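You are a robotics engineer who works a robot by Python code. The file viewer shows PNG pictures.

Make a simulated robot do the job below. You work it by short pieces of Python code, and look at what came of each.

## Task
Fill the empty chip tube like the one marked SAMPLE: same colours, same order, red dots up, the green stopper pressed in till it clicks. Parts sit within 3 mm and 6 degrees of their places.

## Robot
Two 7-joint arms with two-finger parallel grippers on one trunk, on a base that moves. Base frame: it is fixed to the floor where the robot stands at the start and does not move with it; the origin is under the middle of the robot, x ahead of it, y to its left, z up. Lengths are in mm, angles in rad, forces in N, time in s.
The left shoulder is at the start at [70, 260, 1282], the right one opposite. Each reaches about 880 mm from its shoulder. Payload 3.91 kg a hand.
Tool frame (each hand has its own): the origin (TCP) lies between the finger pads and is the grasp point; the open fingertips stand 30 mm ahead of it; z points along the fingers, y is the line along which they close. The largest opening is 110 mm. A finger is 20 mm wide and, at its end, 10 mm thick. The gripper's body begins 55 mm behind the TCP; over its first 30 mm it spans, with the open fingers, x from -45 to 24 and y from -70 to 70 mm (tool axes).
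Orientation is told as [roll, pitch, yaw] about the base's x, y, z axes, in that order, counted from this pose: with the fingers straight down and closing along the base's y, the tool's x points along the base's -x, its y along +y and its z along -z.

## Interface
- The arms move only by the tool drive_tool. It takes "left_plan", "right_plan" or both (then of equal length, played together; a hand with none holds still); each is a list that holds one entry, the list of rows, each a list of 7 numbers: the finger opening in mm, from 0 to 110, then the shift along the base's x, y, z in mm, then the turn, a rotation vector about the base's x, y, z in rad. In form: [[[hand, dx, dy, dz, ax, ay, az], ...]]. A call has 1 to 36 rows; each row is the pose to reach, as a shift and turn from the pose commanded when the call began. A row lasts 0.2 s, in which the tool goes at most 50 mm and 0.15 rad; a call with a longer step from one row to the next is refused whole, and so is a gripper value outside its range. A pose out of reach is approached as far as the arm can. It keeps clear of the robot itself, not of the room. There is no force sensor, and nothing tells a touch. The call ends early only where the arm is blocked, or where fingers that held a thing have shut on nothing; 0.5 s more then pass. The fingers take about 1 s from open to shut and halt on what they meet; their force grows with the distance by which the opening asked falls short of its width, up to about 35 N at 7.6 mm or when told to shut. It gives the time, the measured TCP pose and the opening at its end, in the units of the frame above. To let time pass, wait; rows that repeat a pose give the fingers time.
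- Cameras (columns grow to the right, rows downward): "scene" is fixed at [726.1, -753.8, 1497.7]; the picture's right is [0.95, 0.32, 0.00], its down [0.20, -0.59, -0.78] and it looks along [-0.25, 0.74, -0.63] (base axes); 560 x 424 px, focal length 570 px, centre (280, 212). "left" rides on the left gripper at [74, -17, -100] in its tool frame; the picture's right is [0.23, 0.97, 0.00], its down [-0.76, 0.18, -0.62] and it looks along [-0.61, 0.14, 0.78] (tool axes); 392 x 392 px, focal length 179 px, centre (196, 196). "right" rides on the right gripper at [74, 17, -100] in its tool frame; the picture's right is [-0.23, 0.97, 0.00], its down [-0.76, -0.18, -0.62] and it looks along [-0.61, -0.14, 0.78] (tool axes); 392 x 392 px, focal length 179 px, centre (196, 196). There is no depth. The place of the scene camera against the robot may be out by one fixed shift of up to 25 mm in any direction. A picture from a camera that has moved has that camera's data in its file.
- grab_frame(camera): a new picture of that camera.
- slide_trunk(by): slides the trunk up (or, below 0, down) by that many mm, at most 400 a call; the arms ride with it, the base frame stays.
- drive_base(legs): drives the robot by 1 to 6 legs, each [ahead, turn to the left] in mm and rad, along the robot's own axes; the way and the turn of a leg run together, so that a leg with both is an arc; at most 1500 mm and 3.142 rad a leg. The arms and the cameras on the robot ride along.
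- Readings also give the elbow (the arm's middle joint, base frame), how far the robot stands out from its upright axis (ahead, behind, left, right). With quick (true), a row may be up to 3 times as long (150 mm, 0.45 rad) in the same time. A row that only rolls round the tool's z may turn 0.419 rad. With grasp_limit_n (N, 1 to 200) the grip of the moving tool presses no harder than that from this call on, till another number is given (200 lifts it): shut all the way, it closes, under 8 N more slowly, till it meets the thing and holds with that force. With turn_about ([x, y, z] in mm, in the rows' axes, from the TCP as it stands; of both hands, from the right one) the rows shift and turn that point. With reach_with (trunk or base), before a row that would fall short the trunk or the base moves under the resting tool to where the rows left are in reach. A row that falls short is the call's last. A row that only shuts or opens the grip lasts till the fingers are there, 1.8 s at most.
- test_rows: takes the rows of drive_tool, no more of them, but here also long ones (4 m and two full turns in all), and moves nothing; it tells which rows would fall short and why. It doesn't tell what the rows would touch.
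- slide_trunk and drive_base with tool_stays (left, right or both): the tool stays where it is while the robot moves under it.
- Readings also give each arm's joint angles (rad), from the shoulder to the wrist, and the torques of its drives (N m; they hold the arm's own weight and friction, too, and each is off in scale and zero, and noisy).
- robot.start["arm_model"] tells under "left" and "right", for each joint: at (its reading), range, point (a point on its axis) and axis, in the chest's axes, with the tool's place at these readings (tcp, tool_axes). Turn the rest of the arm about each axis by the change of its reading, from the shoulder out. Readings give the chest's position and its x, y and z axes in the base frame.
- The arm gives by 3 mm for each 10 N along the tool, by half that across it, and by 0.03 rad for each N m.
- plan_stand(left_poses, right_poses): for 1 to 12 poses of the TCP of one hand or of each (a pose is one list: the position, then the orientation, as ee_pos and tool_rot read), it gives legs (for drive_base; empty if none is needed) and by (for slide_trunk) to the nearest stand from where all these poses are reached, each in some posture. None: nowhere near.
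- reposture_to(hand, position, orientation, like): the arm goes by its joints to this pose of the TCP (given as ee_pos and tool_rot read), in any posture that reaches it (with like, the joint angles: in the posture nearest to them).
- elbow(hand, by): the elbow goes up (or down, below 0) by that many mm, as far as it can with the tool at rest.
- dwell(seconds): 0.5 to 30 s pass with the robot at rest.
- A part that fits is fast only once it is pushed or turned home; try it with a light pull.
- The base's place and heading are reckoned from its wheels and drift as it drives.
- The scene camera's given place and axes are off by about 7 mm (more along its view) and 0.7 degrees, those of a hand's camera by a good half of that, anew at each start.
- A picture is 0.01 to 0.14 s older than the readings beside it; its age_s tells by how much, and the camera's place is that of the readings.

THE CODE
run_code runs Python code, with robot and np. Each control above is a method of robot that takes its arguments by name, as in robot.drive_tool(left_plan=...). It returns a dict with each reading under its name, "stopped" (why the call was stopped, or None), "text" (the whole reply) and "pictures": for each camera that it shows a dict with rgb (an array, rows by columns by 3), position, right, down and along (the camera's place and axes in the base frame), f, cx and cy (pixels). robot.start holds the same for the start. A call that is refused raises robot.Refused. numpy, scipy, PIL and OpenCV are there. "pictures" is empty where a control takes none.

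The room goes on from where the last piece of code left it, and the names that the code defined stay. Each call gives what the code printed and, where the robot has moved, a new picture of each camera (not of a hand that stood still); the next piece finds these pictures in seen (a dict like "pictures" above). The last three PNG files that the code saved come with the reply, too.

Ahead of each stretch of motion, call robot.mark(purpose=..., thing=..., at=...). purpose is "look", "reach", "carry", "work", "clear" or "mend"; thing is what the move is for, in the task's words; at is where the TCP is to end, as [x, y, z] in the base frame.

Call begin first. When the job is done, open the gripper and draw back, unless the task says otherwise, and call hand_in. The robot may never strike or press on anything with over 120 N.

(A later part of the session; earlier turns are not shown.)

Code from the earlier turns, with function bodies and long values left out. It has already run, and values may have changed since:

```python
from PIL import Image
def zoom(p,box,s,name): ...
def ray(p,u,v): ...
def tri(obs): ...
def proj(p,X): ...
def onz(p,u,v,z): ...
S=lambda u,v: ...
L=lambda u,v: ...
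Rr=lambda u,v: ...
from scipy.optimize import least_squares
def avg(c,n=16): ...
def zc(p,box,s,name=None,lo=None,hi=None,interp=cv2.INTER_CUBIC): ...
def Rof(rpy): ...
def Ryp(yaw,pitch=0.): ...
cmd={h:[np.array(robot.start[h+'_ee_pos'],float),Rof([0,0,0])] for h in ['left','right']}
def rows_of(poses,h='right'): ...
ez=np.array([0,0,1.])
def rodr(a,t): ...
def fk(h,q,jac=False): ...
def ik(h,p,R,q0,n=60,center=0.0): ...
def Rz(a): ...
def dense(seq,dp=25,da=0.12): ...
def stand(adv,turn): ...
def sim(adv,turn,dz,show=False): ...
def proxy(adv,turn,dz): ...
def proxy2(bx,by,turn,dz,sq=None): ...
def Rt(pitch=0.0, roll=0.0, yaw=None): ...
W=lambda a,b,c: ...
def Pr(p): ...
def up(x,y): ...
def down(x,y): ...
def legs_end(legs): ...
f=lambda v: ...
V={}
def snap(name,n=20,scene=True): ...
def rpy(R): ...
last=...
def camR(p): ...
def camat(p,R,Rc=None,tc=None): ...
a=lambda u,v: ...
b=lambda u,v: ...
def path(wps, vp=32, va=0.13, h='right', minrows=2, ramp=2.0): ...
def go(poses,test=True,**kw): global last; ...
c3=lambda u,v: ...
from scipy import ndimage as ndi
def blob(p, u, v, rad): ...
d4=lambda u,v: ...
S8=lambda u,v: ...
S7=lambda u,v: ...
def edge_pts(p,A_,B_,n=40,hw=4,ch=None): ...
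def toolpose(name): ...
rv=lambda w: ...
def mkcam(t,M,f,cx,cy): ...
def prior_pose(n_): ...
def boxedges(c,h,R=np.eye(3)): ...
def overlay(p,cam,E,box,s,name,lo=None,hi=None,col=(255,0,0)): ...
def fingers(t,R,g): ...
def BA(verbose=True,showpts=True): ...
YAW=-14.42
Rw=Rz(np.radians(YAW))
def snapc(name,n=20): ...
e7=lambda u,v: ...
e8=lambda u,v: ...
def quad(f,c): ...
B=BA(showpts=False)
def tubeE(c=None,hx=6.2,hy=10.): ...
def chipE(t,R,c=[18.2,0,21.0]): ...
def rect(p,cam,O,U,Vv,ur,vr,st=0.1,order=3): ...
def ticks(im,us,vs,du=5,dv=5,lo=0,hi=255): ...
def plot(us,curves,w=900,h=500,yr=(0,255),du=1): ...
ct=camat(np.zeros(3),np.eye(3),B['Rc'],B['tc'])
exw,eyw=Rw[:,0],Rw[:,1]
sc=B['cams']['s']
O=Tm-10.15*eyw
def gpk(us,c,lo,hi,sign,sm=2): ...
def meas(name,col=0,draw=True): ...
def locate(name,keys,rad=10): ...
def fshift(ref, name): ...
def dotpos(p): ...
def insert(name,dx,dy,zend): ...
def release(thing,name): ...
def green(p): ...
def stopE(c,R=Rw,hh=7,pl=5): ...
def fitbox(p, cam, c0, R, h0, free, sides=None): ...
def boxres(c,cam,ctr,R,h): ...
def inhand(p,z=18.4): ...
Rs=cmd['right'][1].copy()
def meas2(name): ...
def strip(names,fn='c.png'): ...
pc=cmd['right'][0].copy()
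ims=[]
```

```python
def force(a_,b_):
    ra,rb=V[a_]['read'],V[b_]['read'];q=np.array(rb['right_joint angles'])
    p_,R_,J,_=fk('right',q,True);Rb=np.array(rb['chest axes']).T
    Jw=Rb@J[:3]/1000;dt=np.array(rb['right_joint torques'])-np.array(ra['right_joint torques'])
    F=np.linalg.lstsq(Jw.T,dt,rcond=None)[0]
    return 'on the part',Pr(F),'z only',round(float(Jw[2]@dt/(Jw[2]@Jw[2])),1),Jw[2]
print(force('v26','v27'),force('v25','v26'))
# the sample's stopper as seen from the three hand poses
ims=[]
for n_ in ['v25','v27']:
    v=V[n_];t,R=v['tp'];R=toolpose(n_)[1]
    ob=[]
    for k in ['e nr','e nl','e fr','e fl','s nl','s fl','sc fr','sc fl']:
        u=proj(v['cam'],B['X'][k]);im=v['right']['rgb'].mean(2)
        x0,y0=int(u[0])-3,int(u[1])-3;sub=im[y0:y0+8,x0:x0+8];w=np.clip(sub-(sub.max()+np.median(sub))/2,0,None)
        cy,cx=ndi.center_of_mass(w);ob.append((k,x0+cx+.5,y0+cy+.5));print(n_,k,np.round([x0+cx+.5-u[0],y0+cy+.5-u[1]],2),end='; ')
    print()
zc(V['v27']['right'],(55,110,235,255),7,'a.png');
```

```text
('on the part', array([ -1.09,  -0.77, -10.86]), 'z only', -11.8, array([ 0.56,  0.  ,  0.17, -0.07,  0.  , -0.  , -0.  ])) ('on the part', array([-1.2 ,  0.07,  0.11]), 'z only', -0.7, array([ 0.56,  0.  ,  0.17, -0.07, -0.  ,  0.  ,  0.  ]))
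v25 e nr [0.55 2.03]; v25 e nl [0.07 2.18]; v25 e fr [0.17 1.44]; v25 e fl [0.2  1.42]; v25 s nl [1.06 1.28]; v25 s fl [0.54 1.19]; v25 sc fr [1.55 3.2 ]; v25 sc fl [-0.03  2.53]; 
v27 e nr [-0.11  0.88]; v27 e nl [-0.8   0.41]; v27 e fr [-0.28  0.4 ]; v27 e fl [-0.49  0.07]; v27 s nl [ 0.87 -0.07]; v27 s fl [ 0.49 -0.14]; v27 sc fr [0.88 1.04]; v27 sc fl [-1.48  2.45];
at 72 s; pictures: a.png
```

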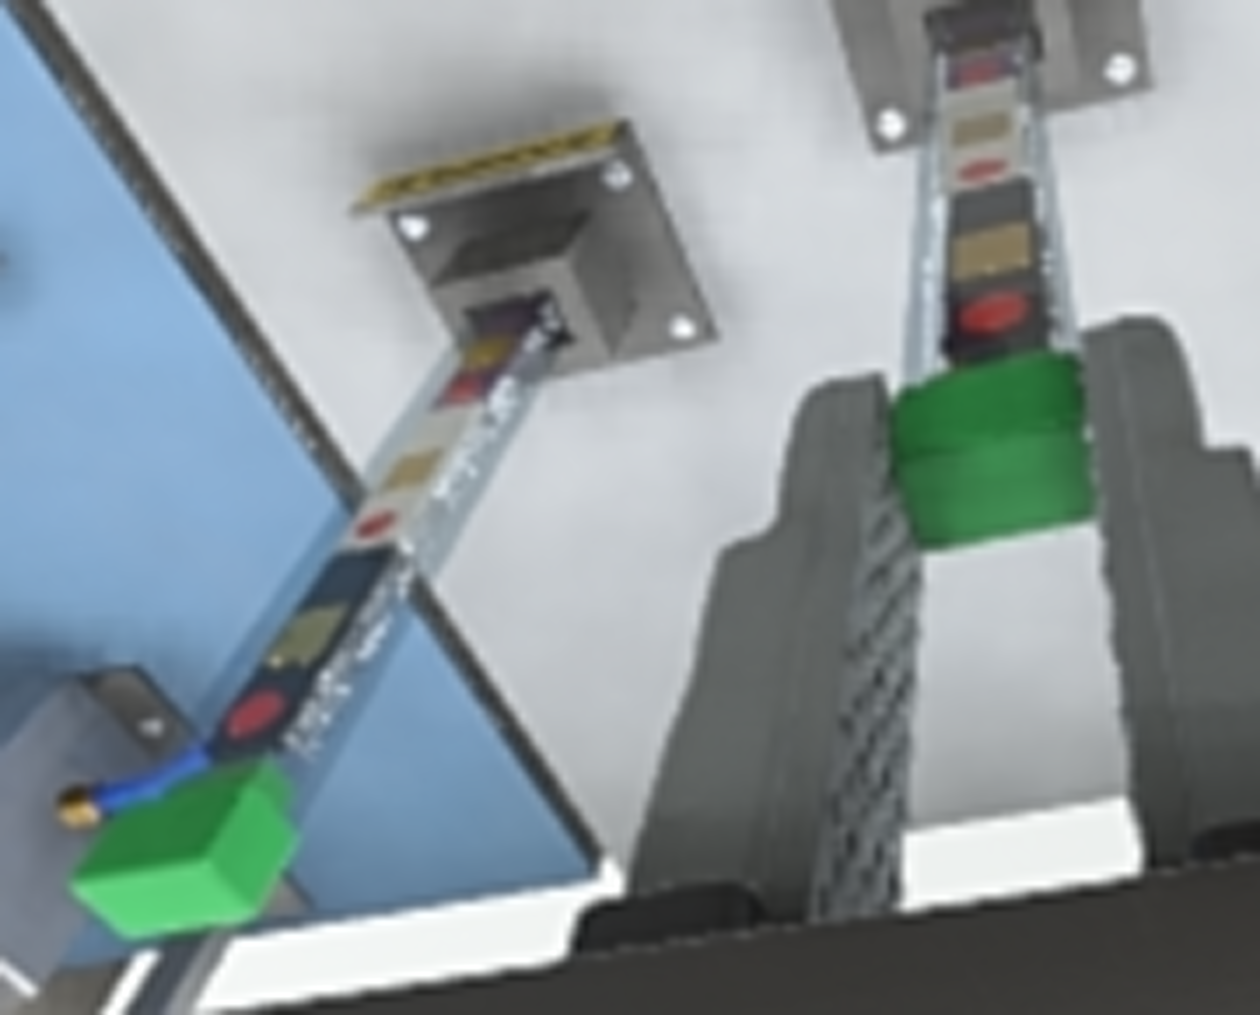

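```python
pc=cmd['right'][0].copy()
go([(0,pc+d/9*(-9*ez+0.6*exw-0.8*eyw),Rs) for d in (2,4.5,7,9)])
v=snapc('v28');strip(['v26','v27','v28']);print(force('v26','v28'))
def scstrip(names):
    ims=[]
    for n_ in names:
        us,vs,im=rect(V[n_]['scene'],sc,O,exw,ez,(-20,20),(-35,60),0.1);ims.append(ticks(im,us,vs,lo=30,hi=200))
        c=im[:,(us>-11)&(us<-7)].mean((1,2))[::-1];print(n_,'fingertip',gpk(vs[::-1],c,-15,15,-1),'tube front',gpk(us,im[(vs>-35)&(vs<-15)].mean((0,2)),-8,-4.5,-1))
    Image.fromarray(np.hstack(ims)).save('a.png')
scstrip(['v26','v27','v28'])
```

```text
4 rows; t 73.5 stopped None cmd [ 790.51  -39.09 1033.  ] err [-0.38  2.75 17.1 ] mrad [ 0.06 -6.    0.68] gap 20.8 q [1.552, 0.581, -1.986, 0.923, -1.21, 0.239, 2.14] tau [7.48, -0.91, 0.51, 0.32, 0.41, 0.02, -0.01] chest [155.6, 228.6, 1402.3]
v28 cam-cmd [ 0.29  4.13 15.83] [ 1.31 -6.04  0.67]
v26 cmd z 1050.5 read z 1050.5 stopper back top 0.18 black dot -46.55 tau [22.5, -0.91, 5.07, -2.23, -0.05, -0.03, 0.04]
v27 cmd z 1042.0 read z 1050.3 stopper back top 0.18 black dot -46.40 tau [16.08, -0.07, 2.75, -0.92, 0.05, 0.01, 0.0]
v28 cmd z 1033.0 read z 1050.1 stopper back top 0.16 black dot -46.10 tau [7.48, -0.91, 0.51, 0.32, 0.41, 0.02, -0.01]
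('on the part', array([  0.2 ,   0.33, -27.09]), 'z only', -26.9, array([ 0.56,  0.  ,  0.17, -0.07,  0.  , -0.  , -0.  ]))
v26 fingertip -5.751303224815612 tube front -5.668774783437407
v27 fingertip -5.108316306612228 tube front -5.9688813177182265
v28 fingertip -4.840153831156248 tube front -5.633234708702463
at 74 s; pictures: scene, c.png, a.png
```

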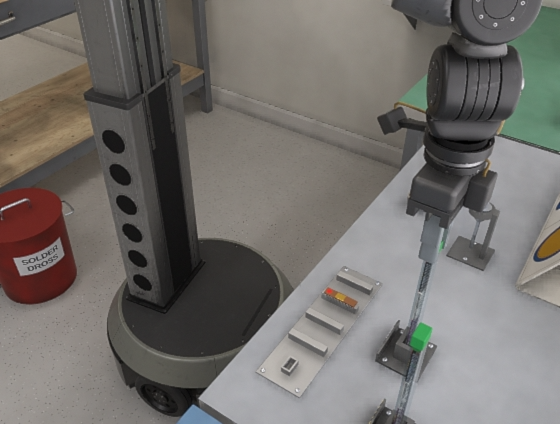

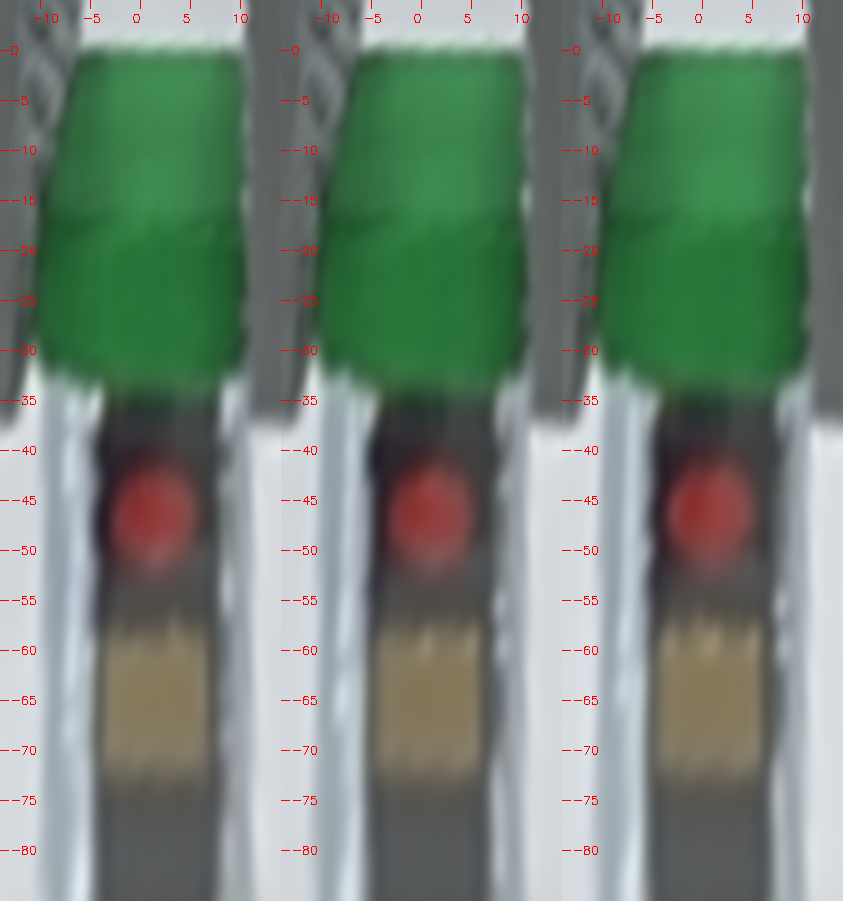

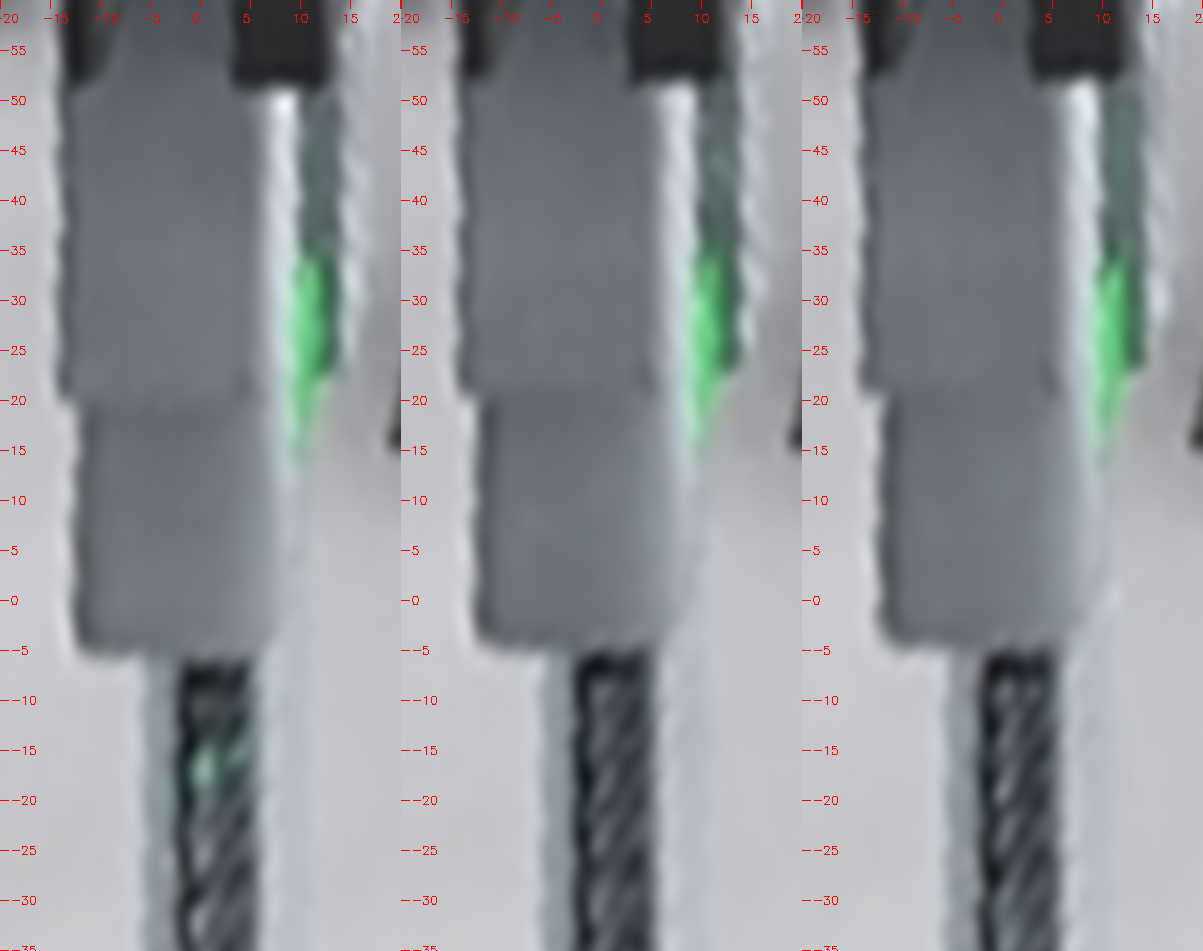

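```python
pn=W(789.9,-38.3,1050.3);pc=cmd['right'][0].copy()
robot.mark(purpose='work',thing='green stopper',at=[float(k) for k in pn])
go([(0,pc+(pn-pc)*f,Rs) for f in (.25,.65,1)]+[(0,pn+d*ez,Rs) for d in (2,3.5)])
v=snapc('v29');strip(['v26','v28','v29']);print(force('v26','v29'));scstrip(['v26','v28','v29'])
```

```text
5 rows; t 74.9 stopped None cmd [ 789.9  -38.3 1053.8] err [0.47 0.68 0.3 ] mrad [3.99 1.04 1.67] gap 20.8 q [1.566, 0.597, -1.974, 0.951, -1.229, 0.23, 2.145] tau [24.14, 0.74, 5.35, -2.31, -0.14, -0.22, 0.05] chest [160.0, 227.1, 1401.9]
v29 cam-cmd [0.3  3.44 0.03] [5.37 1.15 1.82]
v26 cmd z 1050.5 read z 1050.5 stopper back top 0.18 black dot -46.55 tau [22.5, -0.91, 5.07, -2.23, -0.05, -0.03, 0.04]
v28 cmd z 1033.0 read z 1050.1 stopper back top 0.16 black dot -46.10 tau [7.48, -0.91, 0.51, 0.32, 0.41, 0.02, -0.01]
v29 cmd z 1053.8 read z 1054.1 stopper back top 0.17 black dot -45.90 tau [24.14, 0.74, 5.35, -2.31, -0.14, -0.22, 0.05]
('on the part', array([-0.99, -1.9 ,  3.86]), 'z only', 2.8, array([ 0.56,  0.  ,  0.18, -0.07,  0.  ,  0.  ,  0.  ]))
v26 fingertip -5.751303224815612 tube front -5.668774783437407
v28 fingertip -4.840153831156248 tube front -5.633234708702463
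v29 fingertip -1.7263127807736212 tube front -5.589041747690388
at 75 s; pictures: scene, right, left, c.png, a.png
```

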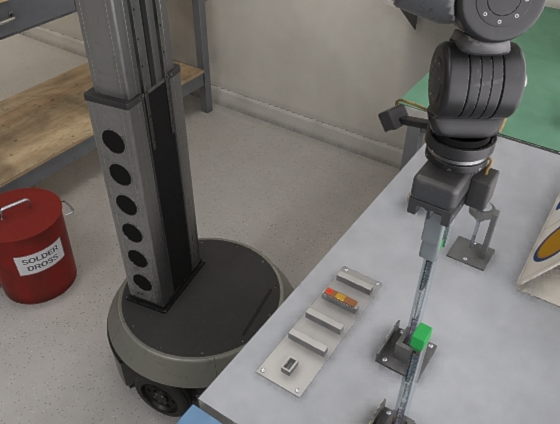

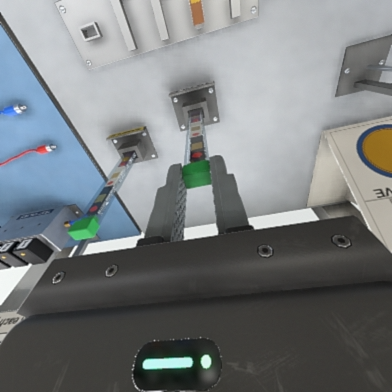

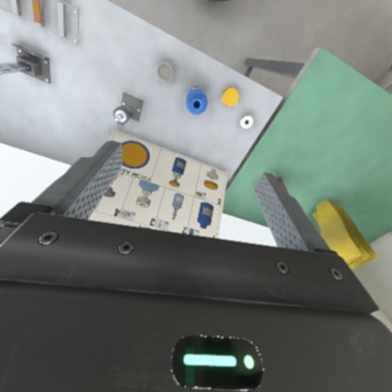

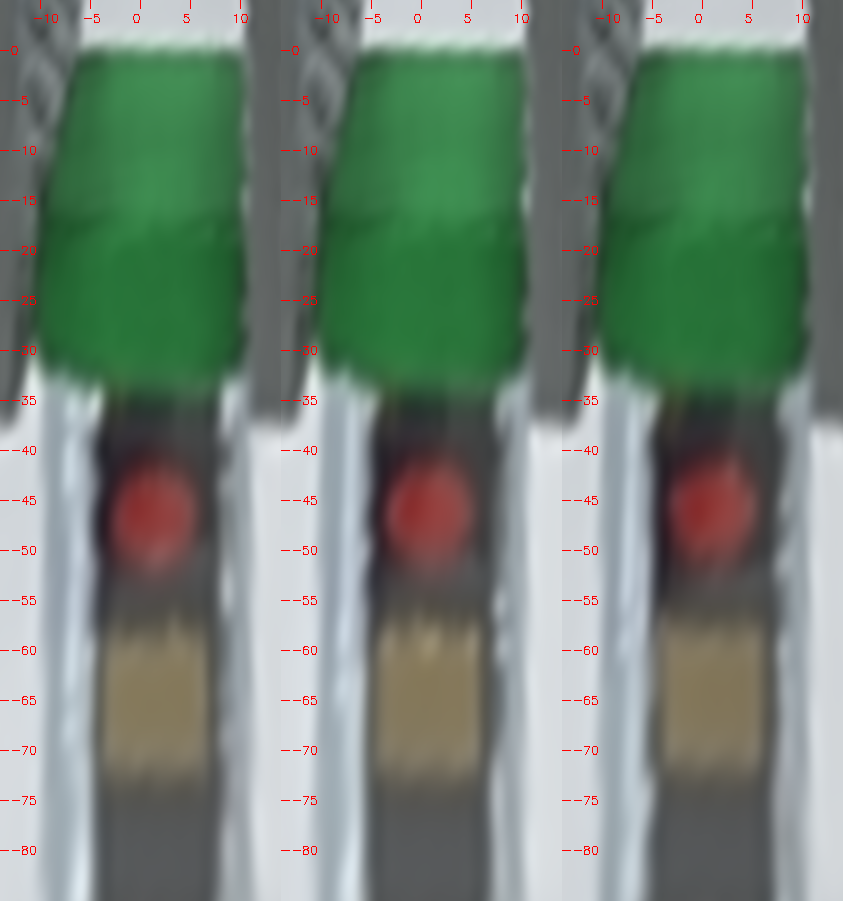

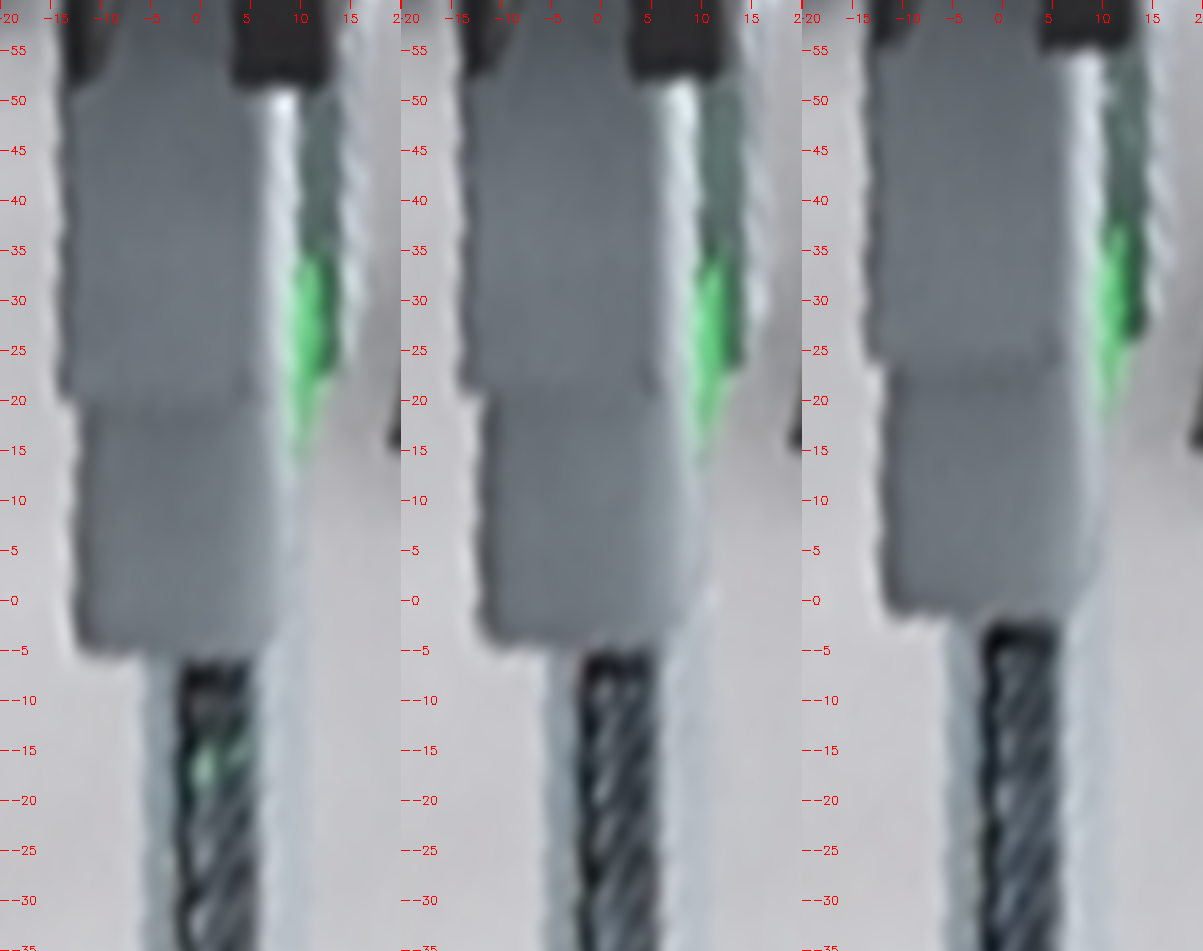

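```python
pc=cmd['right'][0].copy()
go([(0,pc-d*ez-min(d/4,1)*0.5*eyw,Rs) for d in (1.5,3.5,5.3)])
v=snapc('v30',8);print(force('v26','v30'));strip(['v28','v29','v30']);scstrip(['v26','v29','v30'])
assert last['right_ee_pos'][2]<1051.8
pc=cmd['right'][0].copy();pe=W(700,-60,1125)
robot.mark(purpose='clear',thing='green stopper',at=[float(k) for k in pe])
r=go([(42,pc,Rs)],test=False)
assert r['right_finger_gap']>36
go(path([(55,pc+30*ez,Rs),(90,W(760,-45,1110),Rt(-5,0,YAW)),(105,pe,Rt(-15,0,YAW))]))
v=snapc('v31')
zc(v['right'],(70,60,270,220),6,'b.png');zc(v['scene'],(360,215,470,424),6,'a.png');
```

```text
3 rows; t 75.9 stopped None cmd [ 789.91  -38.8  1048.5 ] err [ 0.22  0.91 -0.9 ] mrad [ 6.01 -0.93  1.68] gap 20.8 q [1.557, 0.595, -1.972, 0.948, -1.222, 0.229, 2.143] tau [22.3, 0.44, 5.12, -1.92, -0.11, -0.2, 0.1] chest [159.7, 227.1, 1402.0]
v30 cam-cmd [-0.02  1.5   1.57] [ 4.28 -0.48  2.8 ]
('on the part', array([-1.05, -1.29,  0.62]), 'z only', -0.3, array([ 0.56,  0.  ,  0.18, -0.07,  0.  ,  0.  ,  0.  ]))
v28 cmd z 1033.0 read z 1050.1 stopper back top 0.16 black dot -46.10 tau [7.48, -0.91, 0.51, 0.32, 0.41, 0.02, -0.01]
v29 cmd z 1053.8 read z 1054.1 stopper back top 0.17 black dot -45.90 tau [24.14, 0.74, 5.35, -2.31, -0.14, -0.22, 0.05]
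v30 cmd z 1048.5 read z 1047.6 stopper back top 0.19 black dot -45.95 tau [22.3, 0.44, 5.12, -1.92, -0.11, -0.2, 0.1]
v26 fingertip -5.751303224815612 tube front -5.668774783437407
v29 fingertip -1.7263127807736212 tube front -5.589041747690388
v30 fingertip -6.766549633786896 tube front -5.897949113052181
1 rows; t 76.9 stopped None cmd [ 789.91  -38.8  1048.5 ] err [0.66 0.82 0.1 ] mrad [ 6.01 -0.93  1.68] gap 41.6 q [1.555, 0.595, -1.972, 0.946, -1.22, 0.229, 2.142] tau [23.85, -0.04, 5.31, -2.68, -0.04, 0.08, 0.04] chest [160.0, 227.0, 1401.9]
7 rows; t 78.7 stopped None cmd [ 700.  -60. 1125.] err [ 0.44  1.39 -1.4 ] mrad [-0.98  1.79  0.42] gap 105.0 q [1.744, 1.012, -1.901, 1.826, -1.227, -0.175, 2.543] tau [17.38, -2.45, 7.78, -1.39, 0.23, -0.18, 0.0] chest [159.9, 226.5, 1401.1]
v31 cam-cmd [ 0.02  0.9  -0.89] [-2.18  3.73 -0.04]
at 79 s; pictures: scene, right, c.png, b.png, a.png
```

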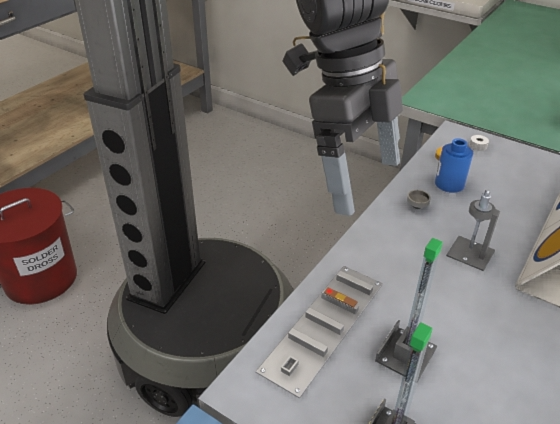

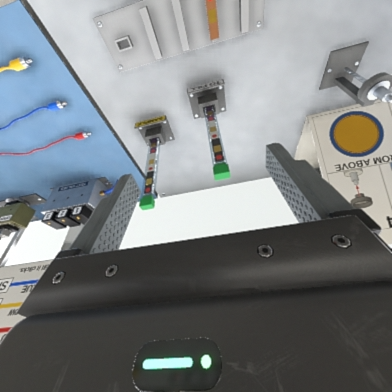

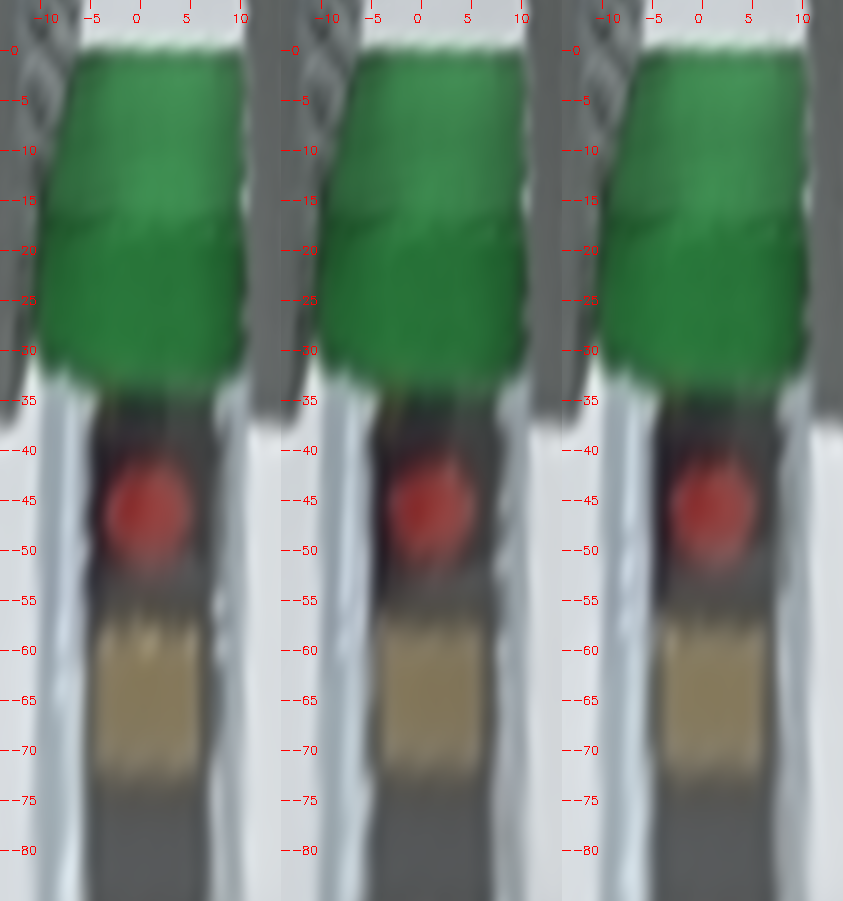

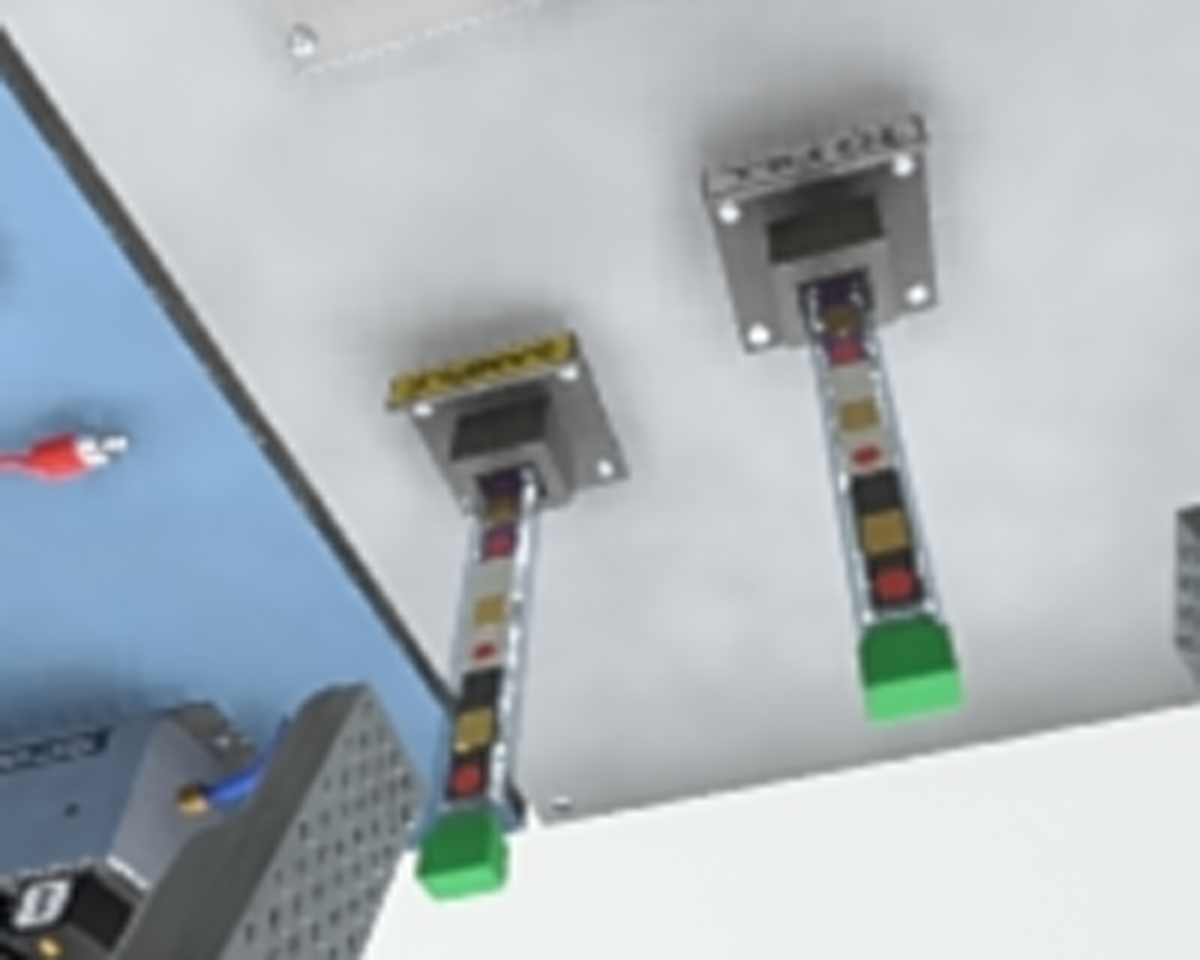

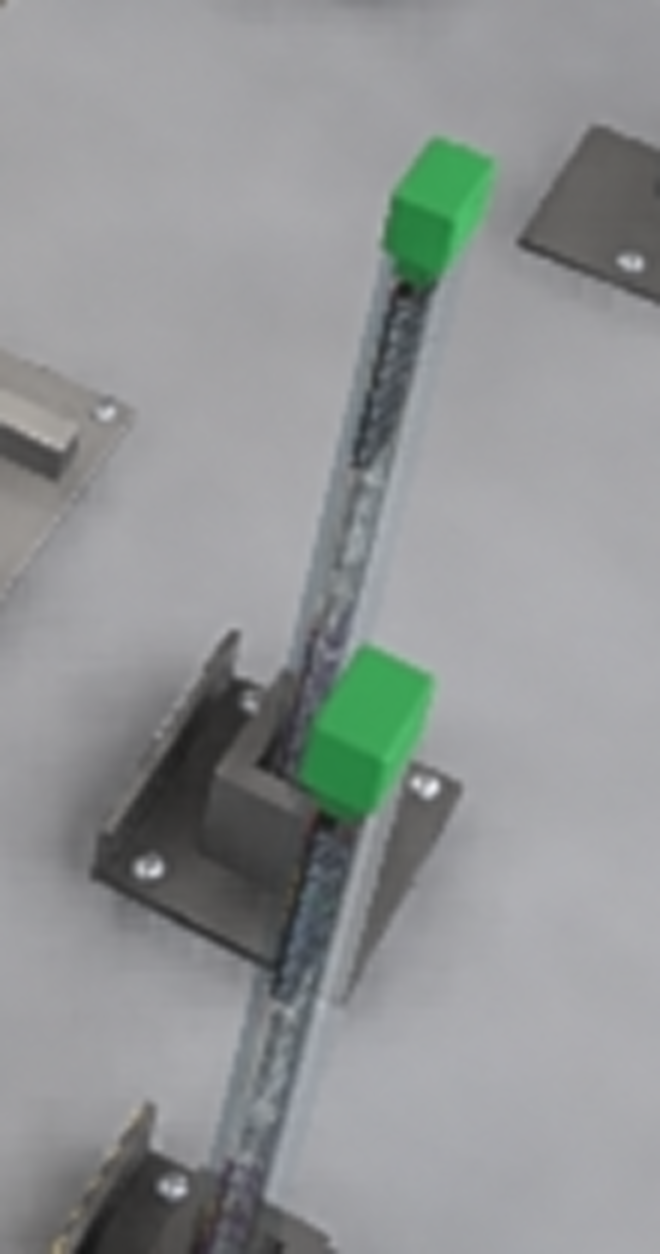

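```python
v=V['v31'];Xs=B['X']
ce=np.mean([Xs[k] for k in ['e nr','e nl','e fr','e fl']],0);cs_=np.mean([Xs[k] for k in ['s nr','s nl','s fr','s fl']],0)
ims=[];tops=[]
for nm,c in [('filled',ce),('sample',cs_)]:
    c0=np.r_[c[:2],1029.]
    vw=[(v['right'],v['cam']),(v['scene'],sc)];cons=[fitbox(p,cam,c0,Rw,[6,10,7],None) for p,cam in vw]
    def res(x):
        out=[]
        for cn,(p,cam) in zip(cons,vw):
            ctr=c0+W(*x[:3]);ax=proj(cam,ctr)-proj(cam,ctr-14*ez);m=(cn-proj(cam,c0-9*ez))@(proj(cam,c0)-proj(cam,c0-14*ez))>0
            out.append(boxres(cn[m],cam,ctr,Rw,np.array([6.3,10.5,7.])))
        return np.concatenate(out)
    s=least_squares(res,np.zeros(3),loss='soft_l1',f_scale=.3);top=c0+W(*s.x);tops.append(top);print(nm,'stopper top',Pr(top),'off stand centre',s.x[:2])
    us,vs,im=rect(v['right'],v['cam'],top-3.7*exw,-eyw,ez,(-20,20),(-180,15),.18);ims.append(ticks(im,us,vs,10,10))
    cc=im[:,abs(us)<3].mean(1);rg=cc[:,0]-cc[:,1];lab,n=ndi.label(rg>45);print(' dots below the top',[round(vs[lab==i].mean(),1) for i in range(1,n+1)])
for n_ in ['v22','v31']:
    us,vs,im=rect(V[n_]['scene'],sc,O,exw,ez,(-20,20),(-155,40),.18);ims.append(ticks(im,us,vs,10,10))
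    c=im[:,(us>-2)&(us<3)].mean((1,2))[::-1];print(n_,'black/white joint',gpk(vs[::-1],c,-70,-50,-1,6))
Image.fromarray(np.hstack(ims)).save('a.png')
```

```text
filled stopper top [ 789.96  -38.63 1031.08] off stand centre [ 0.5  -0.93]
 dots below the top [np.float64(-33.1), np.float64(-84.8), np.float64(-136.8)]
sample stopper top [ 831.16 -167.09 1029.89] off stand centre [ 0.09 -0.52]
 dots below the top [np.float64(-32.0), np.float64(-136.1)]
v22 black/white joint -58.50899415840033
v31 black/white joint -58.93715842285589
at 79 s; pictures: a.png
```

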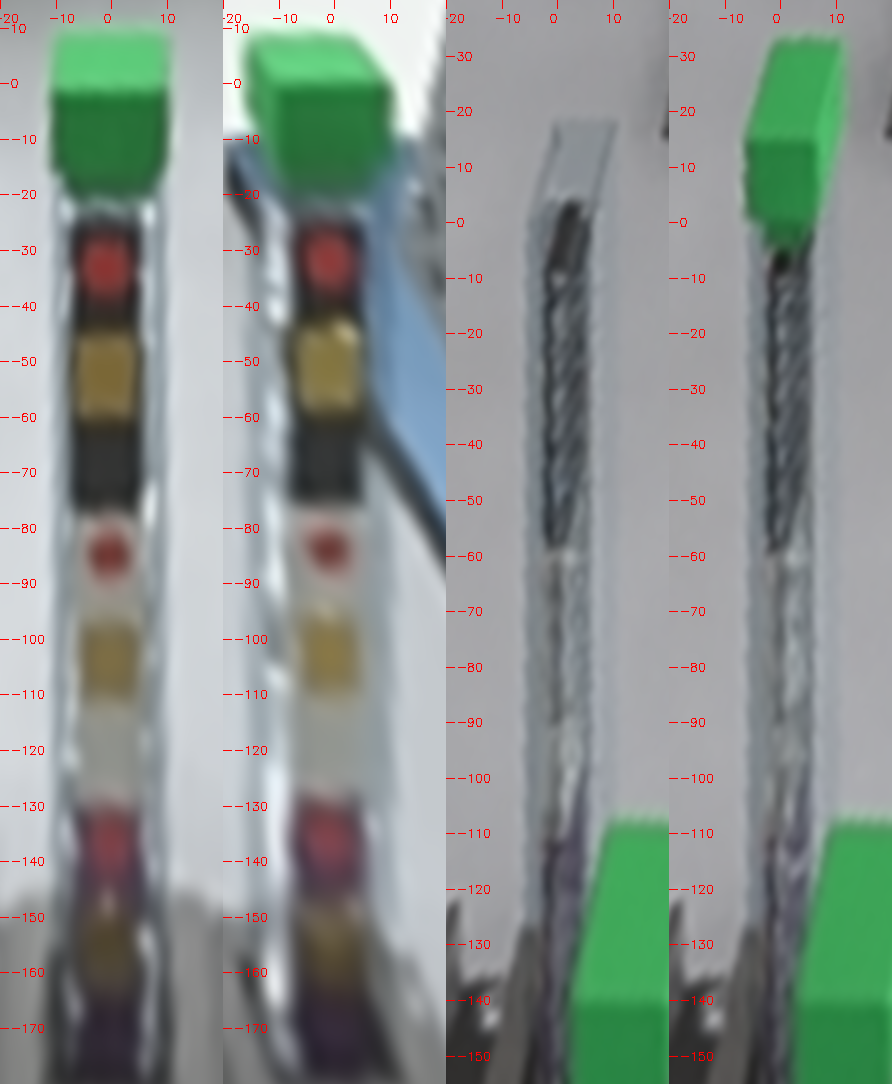

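Request:
hand_in()

```text
Handed in.
```

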